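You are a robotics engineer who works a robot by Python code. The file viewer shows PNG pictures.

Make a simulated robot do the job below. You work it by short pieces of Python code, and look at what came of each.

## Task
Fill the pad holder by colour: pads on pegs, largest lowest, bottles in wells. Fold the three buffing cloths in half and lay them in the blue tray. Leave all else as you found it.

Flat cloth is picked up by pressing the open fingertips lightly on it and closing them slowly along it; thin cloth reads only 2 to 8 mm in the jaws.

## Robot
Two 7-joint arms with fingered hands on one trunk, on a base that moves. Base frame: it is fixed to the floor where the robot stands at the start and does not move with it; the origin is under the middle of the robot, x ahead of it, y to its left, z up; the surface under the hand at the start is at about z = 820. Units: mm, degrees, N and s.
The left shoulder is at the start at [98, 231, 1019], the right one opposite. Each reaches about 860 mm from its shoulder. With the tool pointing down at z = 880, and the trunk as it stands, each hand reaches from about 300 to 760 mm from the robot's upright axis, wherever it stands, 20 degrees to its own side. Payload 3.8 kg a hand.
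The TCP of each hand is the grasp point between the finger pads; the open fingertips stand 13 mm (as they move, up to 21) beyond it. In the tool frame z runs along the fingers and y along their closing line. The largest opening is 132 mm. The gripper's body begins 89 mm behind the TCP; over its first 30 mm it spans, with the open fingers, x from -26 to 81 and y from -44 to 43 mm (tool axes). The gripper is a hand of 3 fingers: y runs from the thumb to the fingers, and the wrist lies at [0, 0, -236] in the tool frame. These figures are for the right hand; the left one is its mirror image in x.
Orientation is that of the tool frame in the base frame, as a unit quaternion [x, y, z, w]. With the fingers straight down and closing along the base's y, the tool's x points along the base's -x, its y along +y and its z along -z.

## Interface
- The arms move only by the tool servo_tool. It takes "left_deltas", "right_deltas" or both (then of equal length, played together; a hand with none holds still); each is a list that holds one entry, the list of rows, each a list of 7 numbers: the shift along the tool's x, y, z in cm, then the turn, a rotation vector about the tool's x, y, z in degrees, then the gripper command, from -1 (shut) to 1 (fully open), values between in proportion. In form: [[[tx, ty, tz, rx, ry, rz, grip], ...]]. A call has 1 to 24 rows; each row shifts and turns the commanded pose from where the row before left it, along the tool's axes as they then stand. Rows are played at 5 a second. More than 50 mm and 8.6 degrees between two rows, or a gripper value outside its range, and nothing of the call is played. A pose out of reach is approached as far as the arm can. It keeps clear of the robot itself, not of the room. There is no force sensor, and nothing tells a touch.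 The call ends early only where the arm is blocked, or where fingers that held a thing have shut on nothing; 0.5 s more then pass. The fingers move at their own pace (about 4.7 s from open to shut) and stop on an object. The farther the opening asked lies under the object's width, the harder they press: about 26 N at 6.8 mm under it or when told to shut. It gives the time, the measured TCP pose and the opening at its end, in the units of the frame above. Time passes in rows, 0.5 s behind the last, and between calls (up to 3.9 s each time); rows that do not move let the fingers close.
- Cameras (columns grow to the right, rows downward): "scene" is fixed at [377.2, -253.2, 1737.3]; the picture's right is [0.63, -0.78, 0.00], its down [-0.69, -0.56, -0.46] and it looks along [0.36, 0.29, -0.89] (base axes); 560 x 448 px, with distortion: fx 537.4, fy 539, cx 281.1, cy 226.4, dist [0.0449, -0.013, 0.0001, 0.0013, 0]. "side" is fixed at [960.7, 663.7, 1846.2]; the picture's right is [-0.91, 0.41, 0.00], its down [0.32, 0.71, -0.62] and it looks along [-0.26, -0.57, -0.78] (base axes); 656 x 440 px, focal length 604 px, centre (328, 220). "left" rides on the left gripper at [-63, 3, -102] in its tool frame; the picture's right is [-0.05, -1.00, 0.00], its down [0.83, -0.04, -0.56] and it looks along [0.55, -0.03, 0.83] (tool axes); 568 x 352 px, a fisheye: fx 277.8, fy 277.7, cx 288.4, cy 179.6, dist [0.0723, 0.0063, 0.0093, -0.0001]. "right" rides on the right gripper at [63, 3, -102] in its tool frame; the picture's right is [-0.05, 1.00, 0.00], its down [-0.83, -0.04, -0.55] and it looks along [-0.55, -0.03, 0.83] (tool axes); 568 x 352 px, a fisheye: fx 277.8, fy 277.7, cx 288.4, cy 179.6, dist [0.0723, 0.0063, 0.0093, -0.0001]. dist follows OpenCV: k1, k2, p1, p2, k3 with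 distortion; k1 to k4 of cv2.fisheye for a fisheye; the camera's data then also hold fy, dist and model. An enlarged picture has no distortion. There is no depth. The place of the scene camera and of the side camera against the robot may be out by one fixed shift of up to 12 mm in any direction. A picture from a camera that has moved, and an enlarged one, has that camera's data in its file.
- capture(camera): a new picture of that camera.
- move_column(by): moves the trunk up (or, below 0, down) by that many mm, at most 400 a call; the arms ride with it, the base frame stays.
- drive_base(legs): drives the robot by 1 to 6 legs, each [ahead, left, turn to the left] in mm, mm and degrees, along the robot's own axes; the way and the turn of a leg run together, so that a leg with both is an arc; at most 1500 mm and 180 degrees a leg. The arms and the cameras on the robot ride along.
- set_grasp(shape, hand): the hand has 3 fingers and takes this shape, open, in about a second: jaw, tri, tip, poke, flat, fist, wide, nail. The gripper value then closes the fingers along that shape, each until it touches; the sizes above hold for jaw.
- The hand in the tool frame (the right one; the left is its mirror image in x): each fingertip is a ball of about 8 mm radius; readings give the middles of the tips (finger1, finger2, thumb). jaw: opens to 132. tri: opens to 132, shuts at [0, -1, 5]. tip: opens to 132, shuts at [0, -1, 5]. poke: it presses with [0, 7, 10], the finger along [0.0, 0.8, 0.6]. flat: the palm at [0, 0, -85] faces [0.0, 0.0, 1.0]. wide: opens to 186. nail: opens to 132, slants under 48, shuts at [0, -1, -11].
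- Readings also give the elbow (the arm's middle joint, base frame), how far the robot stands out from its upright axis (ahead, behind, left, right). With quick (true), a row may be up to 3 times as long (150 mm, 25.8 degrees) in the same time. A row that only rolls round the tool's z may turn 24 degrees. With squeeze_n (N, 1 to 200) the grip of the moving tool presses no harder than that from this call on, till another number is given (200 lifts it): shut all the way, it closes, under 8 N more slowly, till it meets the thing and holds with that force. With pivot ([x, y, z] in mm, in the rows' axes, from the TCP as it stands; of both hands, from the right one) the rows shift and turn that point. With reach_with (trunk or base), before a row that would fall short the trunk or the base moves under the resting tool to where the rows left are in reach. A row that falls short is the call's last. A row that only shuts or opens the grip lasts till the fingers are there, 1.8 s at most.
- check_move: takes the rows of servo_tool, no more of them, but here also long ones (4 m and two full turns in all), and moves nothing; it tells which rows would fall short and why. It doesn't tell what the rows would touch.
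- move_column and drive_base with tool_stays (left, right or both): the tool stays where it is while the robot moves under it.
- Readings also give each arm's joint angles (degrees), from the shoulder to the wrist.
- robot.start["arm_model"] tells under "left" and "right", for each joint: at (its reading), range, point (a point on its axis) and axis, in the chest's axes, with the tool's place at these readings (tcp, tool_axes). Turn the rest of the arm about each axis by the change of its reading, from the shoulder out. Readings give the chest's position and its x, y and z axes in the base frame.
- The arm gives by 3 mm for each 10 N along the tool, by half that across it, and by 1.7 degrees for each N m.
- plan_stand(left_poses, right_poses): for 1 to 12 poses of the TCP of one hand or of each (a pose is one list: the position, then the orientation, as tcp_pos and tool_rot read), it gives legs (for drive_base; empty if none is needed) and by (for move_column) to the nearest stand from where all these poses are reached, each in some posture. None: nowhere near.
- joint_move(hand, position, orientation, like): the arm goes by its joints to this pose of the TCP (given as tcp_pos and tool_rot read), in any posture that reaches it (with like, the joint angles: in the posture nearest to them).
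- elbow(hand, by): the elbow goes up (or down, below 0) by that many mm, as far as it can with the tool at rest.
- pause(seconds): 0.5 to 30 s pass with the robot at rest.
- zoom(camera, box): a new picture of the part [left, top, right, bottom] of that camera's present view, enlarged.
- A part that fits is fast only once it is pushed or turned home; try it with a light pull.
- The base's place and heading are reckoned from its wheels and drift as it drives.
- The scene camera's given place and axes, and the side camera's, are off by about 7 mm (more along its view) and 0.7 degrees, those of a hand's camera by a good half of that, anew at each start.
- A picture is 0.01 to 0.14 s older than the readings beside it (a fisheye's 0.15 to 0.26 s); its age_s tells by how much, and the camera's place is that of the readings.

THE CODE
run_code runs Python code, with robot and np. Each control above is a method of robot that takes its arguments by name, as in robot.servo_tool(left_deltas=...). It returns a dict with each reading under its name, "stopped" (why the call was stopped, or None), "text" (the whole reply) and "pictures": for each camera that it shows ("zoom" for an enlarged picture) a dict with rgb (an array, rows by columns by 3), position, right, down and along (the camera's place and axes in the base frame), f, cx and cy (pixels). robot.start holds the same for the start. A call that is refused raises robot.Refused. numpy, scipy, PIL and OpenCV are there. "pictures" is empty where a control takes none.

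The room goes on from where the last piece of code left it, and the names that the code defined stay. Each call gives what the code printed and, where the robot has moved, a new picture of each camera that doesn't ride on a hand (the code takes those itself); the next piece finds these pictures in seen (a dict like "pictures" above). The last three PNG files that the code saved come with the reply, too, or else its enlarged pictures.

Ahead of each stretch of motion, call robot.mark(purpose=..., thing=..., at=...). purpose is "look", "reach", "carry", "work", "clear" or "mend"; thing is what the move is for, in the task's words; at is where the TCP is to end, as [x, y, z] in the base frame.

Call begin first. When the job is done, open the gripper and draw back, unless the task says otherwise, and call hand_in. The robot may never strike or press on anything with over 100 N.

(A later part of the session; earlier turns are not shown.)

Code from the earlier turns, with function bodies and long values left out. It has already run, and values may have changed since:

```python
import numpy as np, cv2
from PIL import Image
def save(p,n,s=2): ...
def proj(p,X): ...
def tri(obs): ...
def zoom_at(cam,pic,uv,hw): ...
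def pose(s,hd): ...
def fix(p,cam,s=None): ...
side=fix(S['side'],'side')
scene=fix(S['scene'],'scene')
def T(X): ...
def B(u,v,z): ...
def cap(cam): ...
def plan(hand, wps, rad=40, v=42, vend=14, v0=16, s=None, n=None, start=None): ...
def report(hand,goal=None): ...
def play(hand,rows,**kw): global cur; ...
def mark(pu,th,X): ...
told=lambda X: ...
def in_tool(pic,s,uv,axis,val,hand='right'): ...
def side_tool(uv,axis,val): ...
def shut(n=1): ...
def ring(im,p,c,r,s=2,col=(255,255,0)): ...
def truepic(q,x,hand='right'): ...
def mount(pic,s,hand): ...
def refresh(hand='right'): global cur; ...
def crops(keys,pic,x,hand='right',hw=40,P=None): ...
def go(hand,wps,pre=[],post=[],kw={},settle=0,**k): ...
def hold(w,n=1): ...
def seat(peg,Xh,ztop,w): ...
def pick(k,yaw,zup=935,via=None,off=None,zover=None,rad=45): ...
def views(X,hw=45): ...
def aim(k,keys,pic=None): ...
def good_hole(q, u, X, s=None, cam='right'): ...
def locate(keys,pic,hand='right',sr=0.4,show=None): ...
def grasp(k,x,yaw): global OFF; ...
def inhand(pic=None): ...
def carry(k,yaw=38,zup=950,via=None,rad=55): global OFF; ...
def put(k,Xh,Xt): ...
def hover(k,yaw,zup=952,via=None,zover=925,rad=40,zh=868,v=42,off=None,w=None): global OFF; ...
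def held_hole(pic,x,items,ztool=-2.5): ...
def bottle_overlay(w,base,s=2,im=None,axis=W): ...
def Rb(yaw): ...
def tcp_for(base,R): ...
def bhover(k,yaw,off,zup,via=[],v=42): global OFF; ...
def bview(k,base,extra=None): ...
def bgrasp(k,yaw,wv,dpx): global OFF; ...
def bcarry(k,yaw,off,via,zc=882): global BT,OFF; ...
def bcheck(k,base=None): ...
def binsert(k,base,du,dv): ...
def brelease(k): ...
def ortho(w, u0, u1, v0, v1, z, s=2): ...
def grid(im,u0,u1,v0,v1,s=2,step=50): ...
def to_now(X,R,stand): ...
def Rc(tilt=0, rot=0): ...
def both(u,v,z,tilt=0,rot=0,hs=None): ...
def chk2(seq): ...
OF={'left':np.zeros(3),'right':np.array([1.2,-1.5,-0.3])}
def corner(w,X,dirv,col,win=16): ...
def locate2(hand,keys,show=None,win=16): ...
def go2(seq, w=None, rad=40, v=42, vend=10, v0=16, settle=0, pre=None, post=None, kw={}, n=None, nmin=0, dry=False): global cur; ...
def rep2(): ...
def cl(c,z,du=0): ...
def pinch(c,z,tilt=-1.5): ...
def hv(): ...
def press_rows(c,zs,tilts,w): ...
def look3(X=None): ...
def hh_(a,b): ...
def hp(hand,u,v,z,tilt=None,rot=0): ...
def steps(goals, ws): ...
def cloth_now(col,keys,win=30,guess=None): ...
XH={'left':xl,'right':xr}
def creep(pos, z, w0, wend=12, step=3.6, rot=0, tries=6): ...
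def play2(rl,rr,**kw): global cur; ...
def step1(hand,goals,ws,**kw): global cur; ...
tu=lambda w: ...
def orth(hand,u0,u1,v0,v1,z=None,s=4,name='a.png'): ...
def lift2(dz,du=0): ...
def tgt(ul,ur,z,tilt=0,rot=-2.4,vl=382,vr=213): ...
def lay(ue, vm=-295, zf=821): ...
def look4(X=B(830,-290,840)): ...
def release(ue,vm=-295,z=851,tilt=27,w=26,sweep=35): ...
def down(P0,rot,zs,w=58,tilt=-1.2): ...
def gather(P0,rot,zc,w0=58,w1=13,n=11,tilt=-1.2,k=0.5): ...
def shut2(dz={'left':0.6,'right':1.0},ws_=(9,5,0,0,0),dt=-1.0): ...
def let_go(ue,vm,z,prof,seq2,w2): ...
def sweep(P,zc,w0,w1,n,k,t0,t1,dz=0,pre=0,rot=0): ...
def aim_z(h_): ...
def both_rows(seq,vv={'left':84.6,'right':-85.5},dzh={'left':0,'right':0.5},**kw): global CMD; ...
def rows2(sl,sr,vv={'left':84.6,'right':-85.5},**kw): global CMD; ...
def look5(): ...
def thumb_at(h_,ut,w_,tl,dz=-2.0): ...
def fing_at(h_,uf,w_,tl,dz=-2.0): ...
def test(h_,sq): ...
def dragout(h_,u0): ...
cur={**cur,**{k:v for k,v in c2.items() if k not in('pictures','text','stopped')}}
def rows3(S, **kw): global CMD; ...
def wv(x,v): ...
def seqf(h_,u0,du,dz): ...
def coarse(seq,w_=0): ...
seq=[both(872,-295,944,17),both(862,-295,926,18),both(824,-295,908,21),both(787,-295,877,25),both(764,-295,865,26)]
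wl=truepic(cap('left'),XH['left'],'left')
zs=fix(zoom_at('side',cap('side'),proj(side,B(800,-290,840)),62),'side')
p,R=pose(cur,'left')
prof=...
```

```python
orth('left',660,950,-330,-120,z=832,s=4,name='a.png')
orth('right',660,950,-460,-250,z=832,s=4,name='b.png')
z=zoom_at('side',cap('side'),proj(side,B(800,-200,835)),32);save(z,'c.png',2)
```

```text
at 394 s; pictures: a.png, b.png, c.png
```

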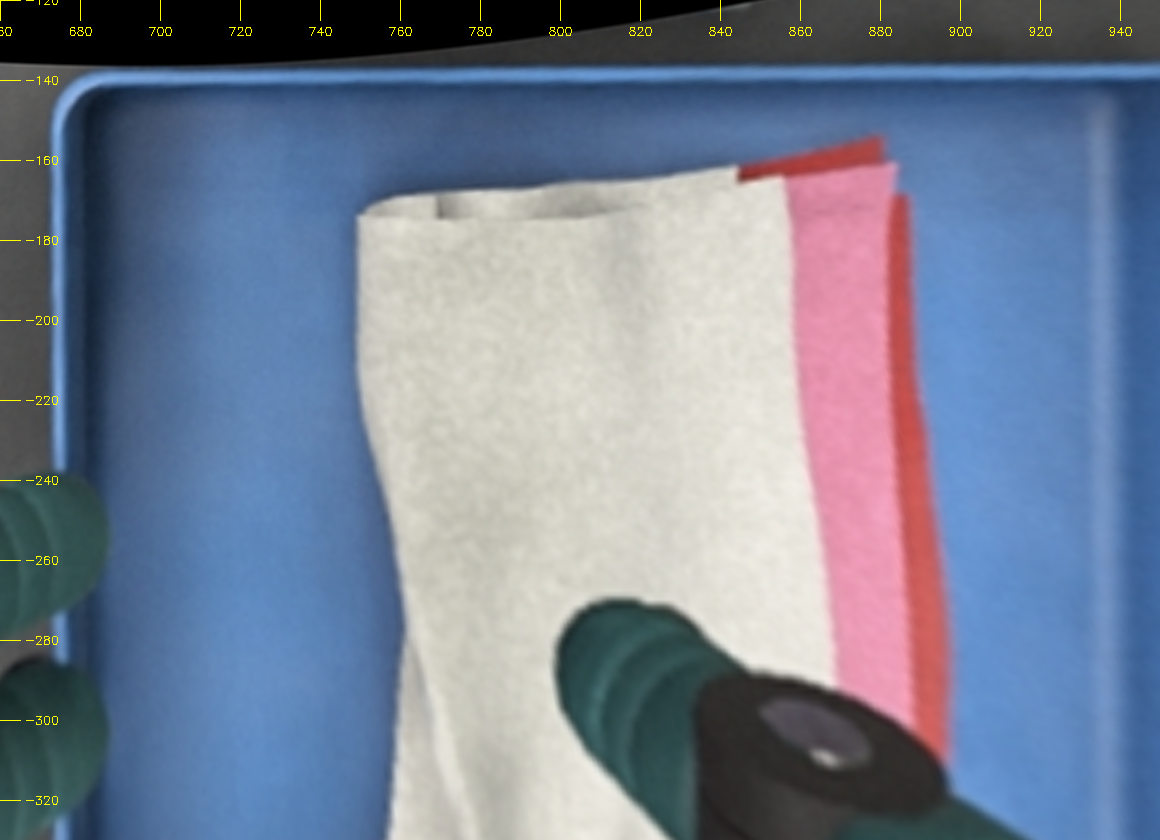

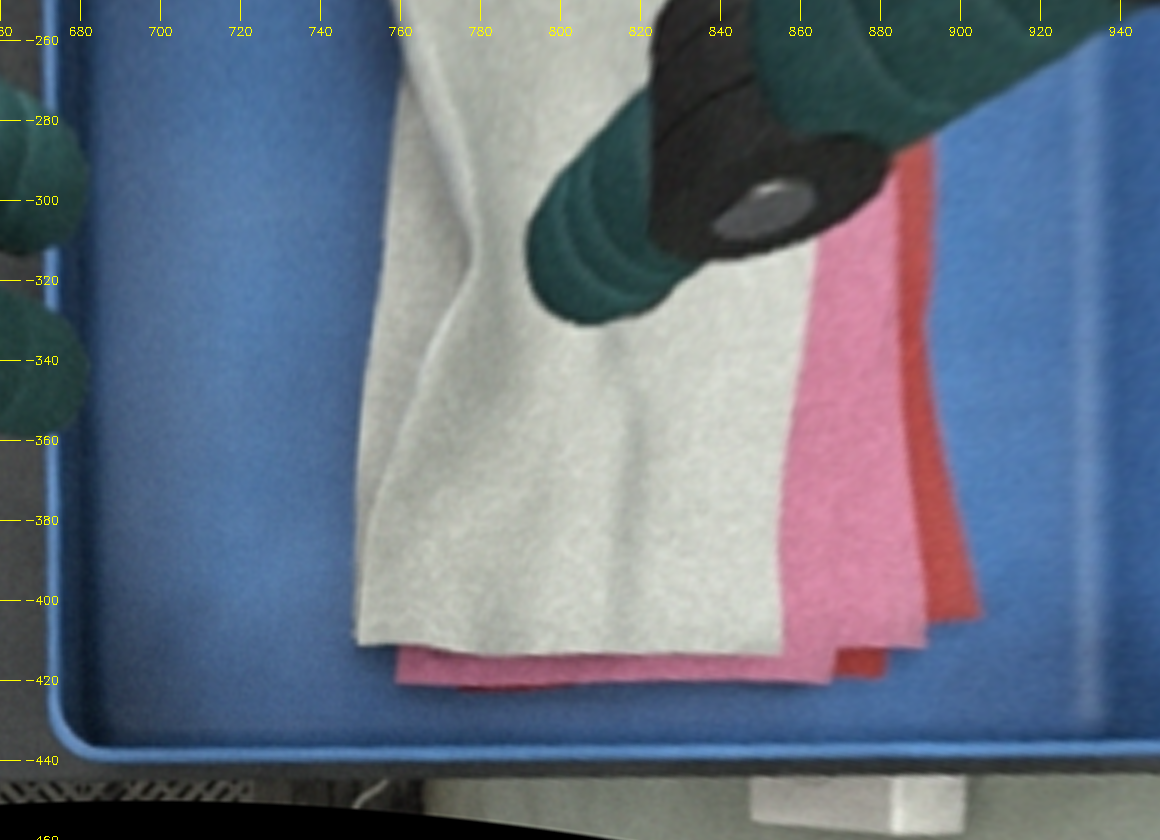

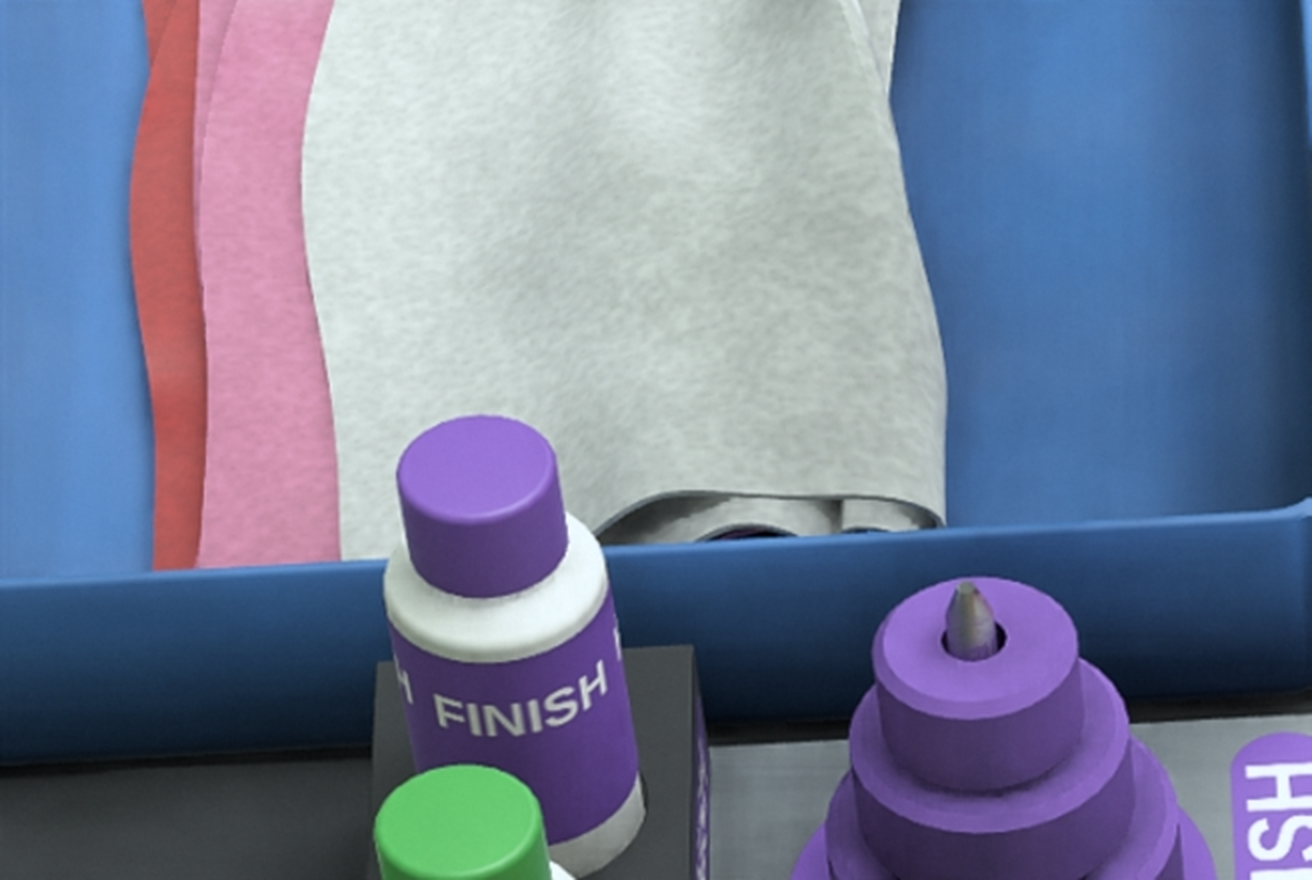

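```python
mark('clear','white buffing cloth',B(560,-100,1010))
seq=[{'left':(B(560,-100,1010),Rc(2,0)),'right':(B(560,-410,1010),Rc(2,0))}]
go2(seq,w=120,v=22,v0=10,vend=8,settle=1,nmin=12)
z=zoom_at('side',cap('side'),proj(side,B(790,-150,850)),100);save(z,'a.png',2)
z=zoom_at('scene',cap('scene'),proj(scene,B(770,-50,860)),115);save(z,'b.png',2)
save(cap('side'),'c.png',2)
```

```text
left t 396.6 [ 563.8  -99.3 1007.8] open 119.9 tips [[-12.3, 68.4, 4.6], [11.8, 67.8, 5.1], [-0.1, -68.8, 5.3]] j [151.3, 75.4, -88.1, 124.0, -57.1, 89.0, 78.7] err [ 3.8  0.7 -2.2] 0.33
right t 396.6 [ 562.9 -410.3 1009.4] open 119.9 tips [[12.5, 67.8, 4.8], [-12.1, 67.6, 5.2], [-0.4, -69.8, 4.2]] j [134.3, 79.5, -67.9, 124.7, -60.2, 99.3, 79.4] err [ 2.9 -0.3 -0.6] 0.30
at 397 s; pictures: scene, side, a.png, b.png, c.png
```

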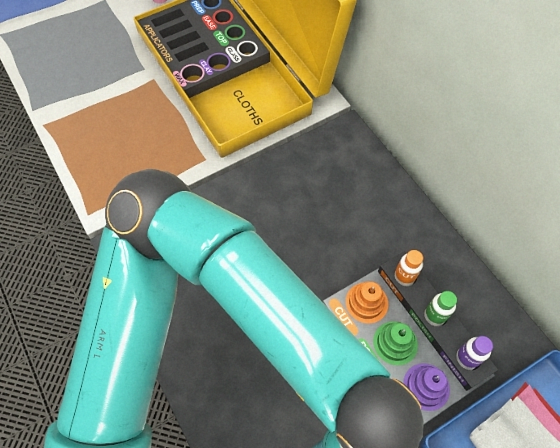

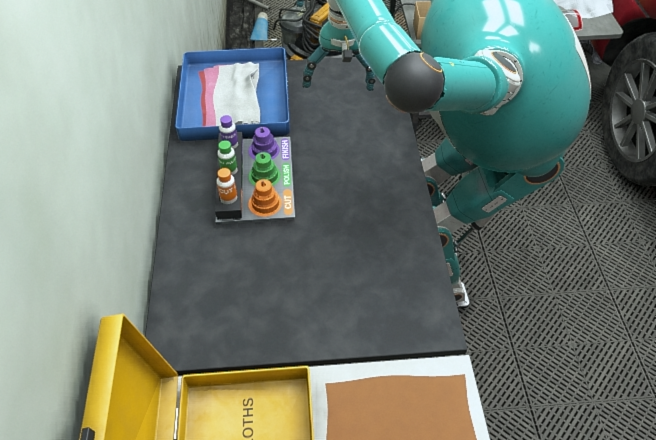

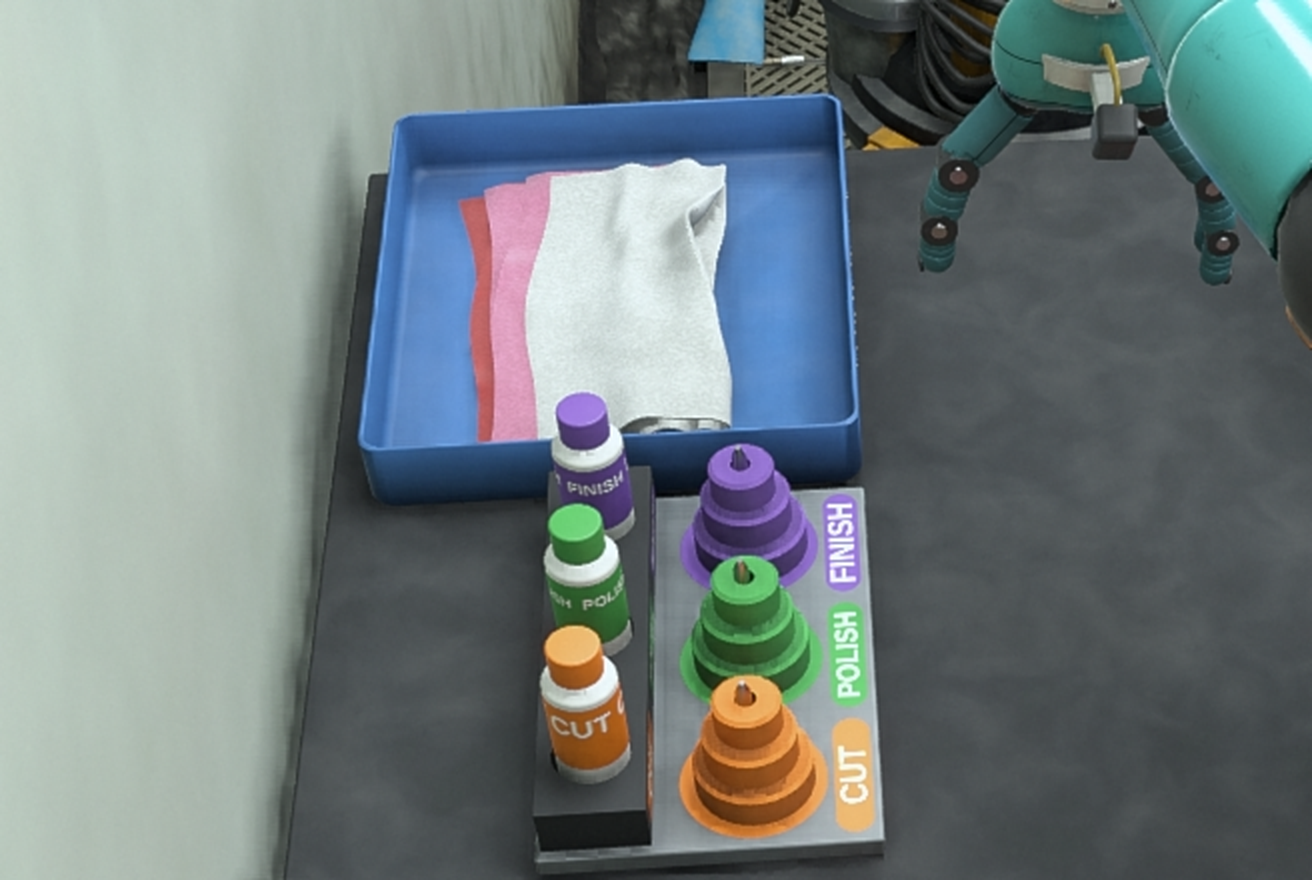

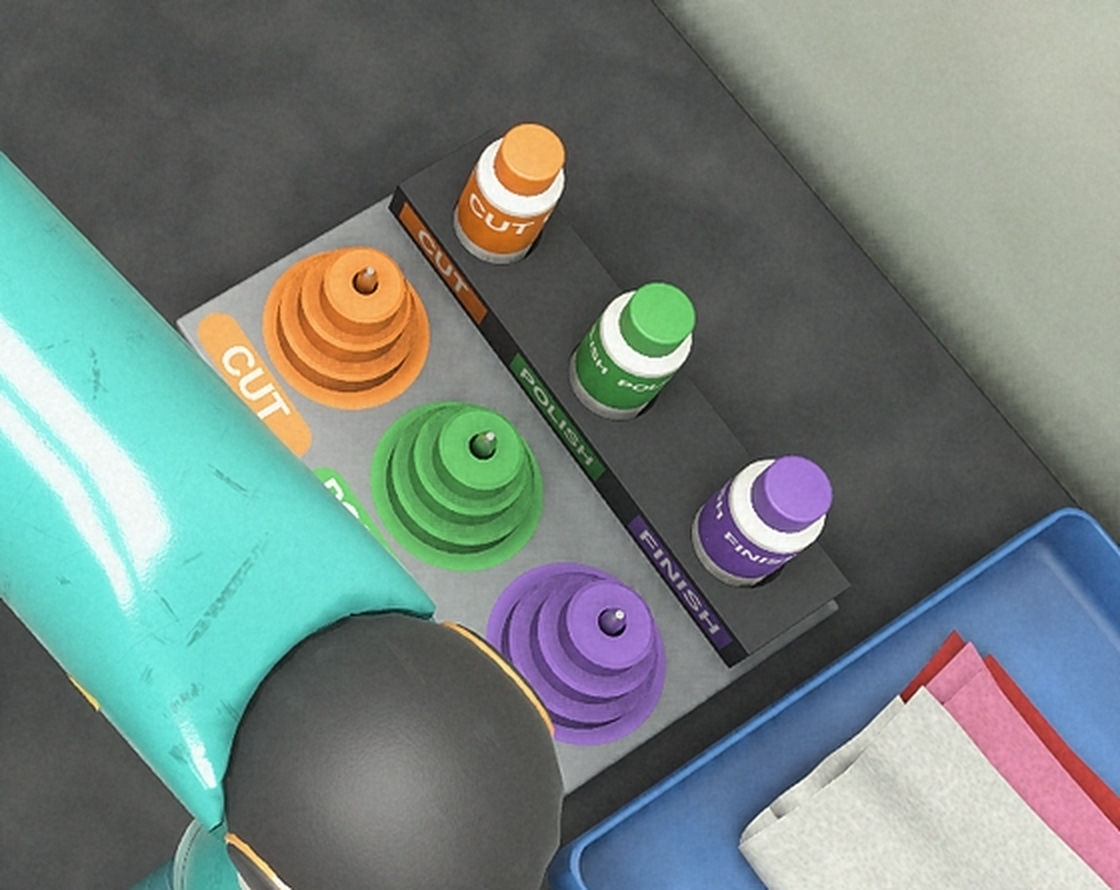

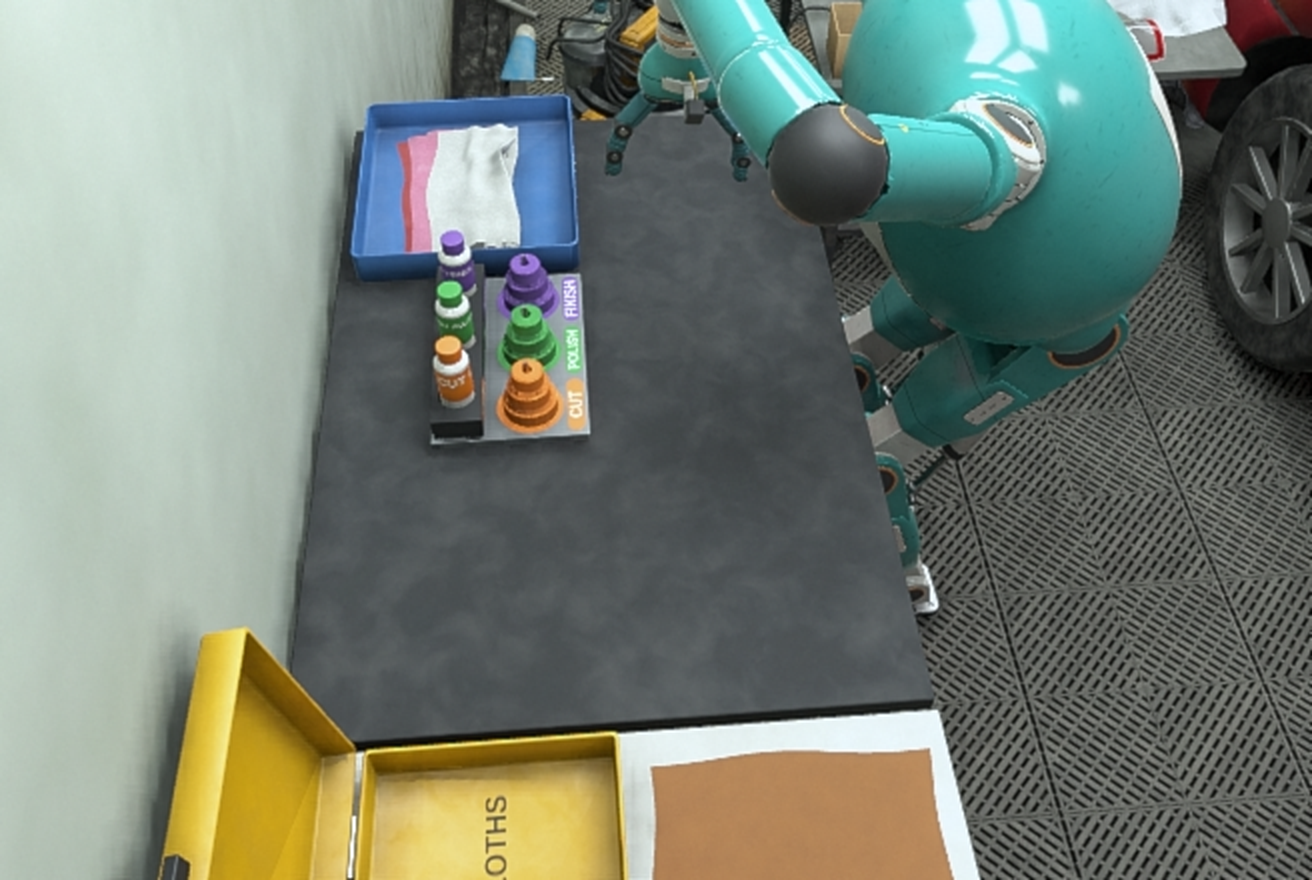

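```python
for cam,n in(('scene','a.png'),('side','b.png')):
    a=robot.start['pictures'][cam]['rgb'];b=cap(cam)['rgb']
    Image.fromarray(np.hstack([a,b])).save(n)
```

```text
at 397 s; pictures: a.png, b.png
```

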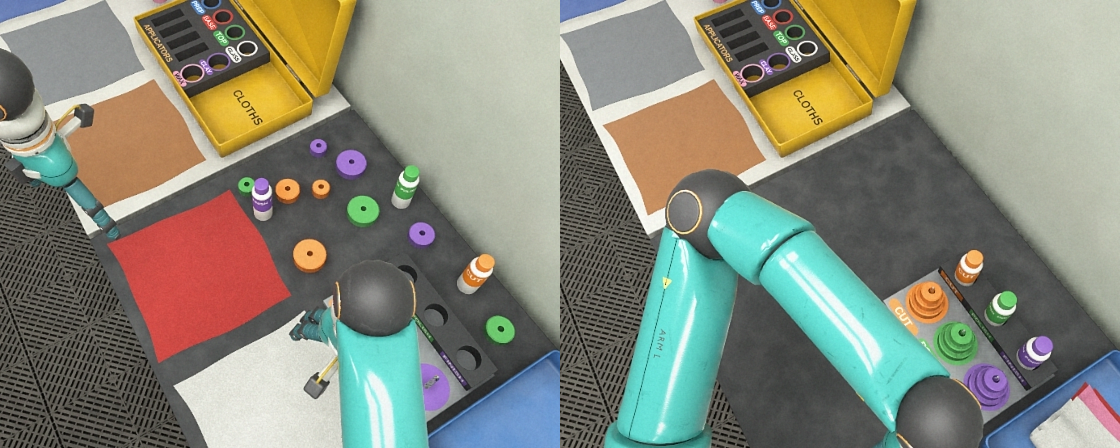

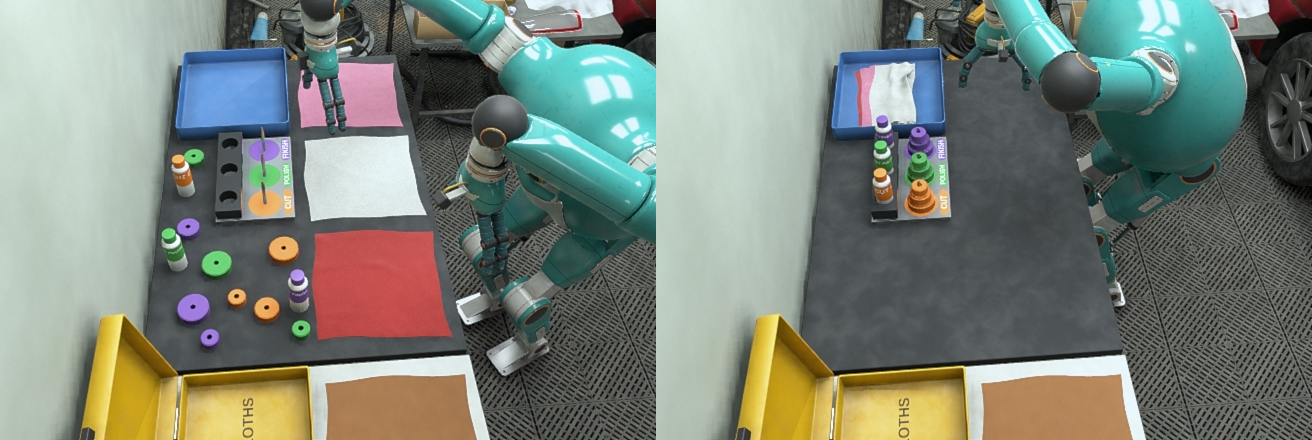

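Request:
hand_in()

```text
Handed in.
```

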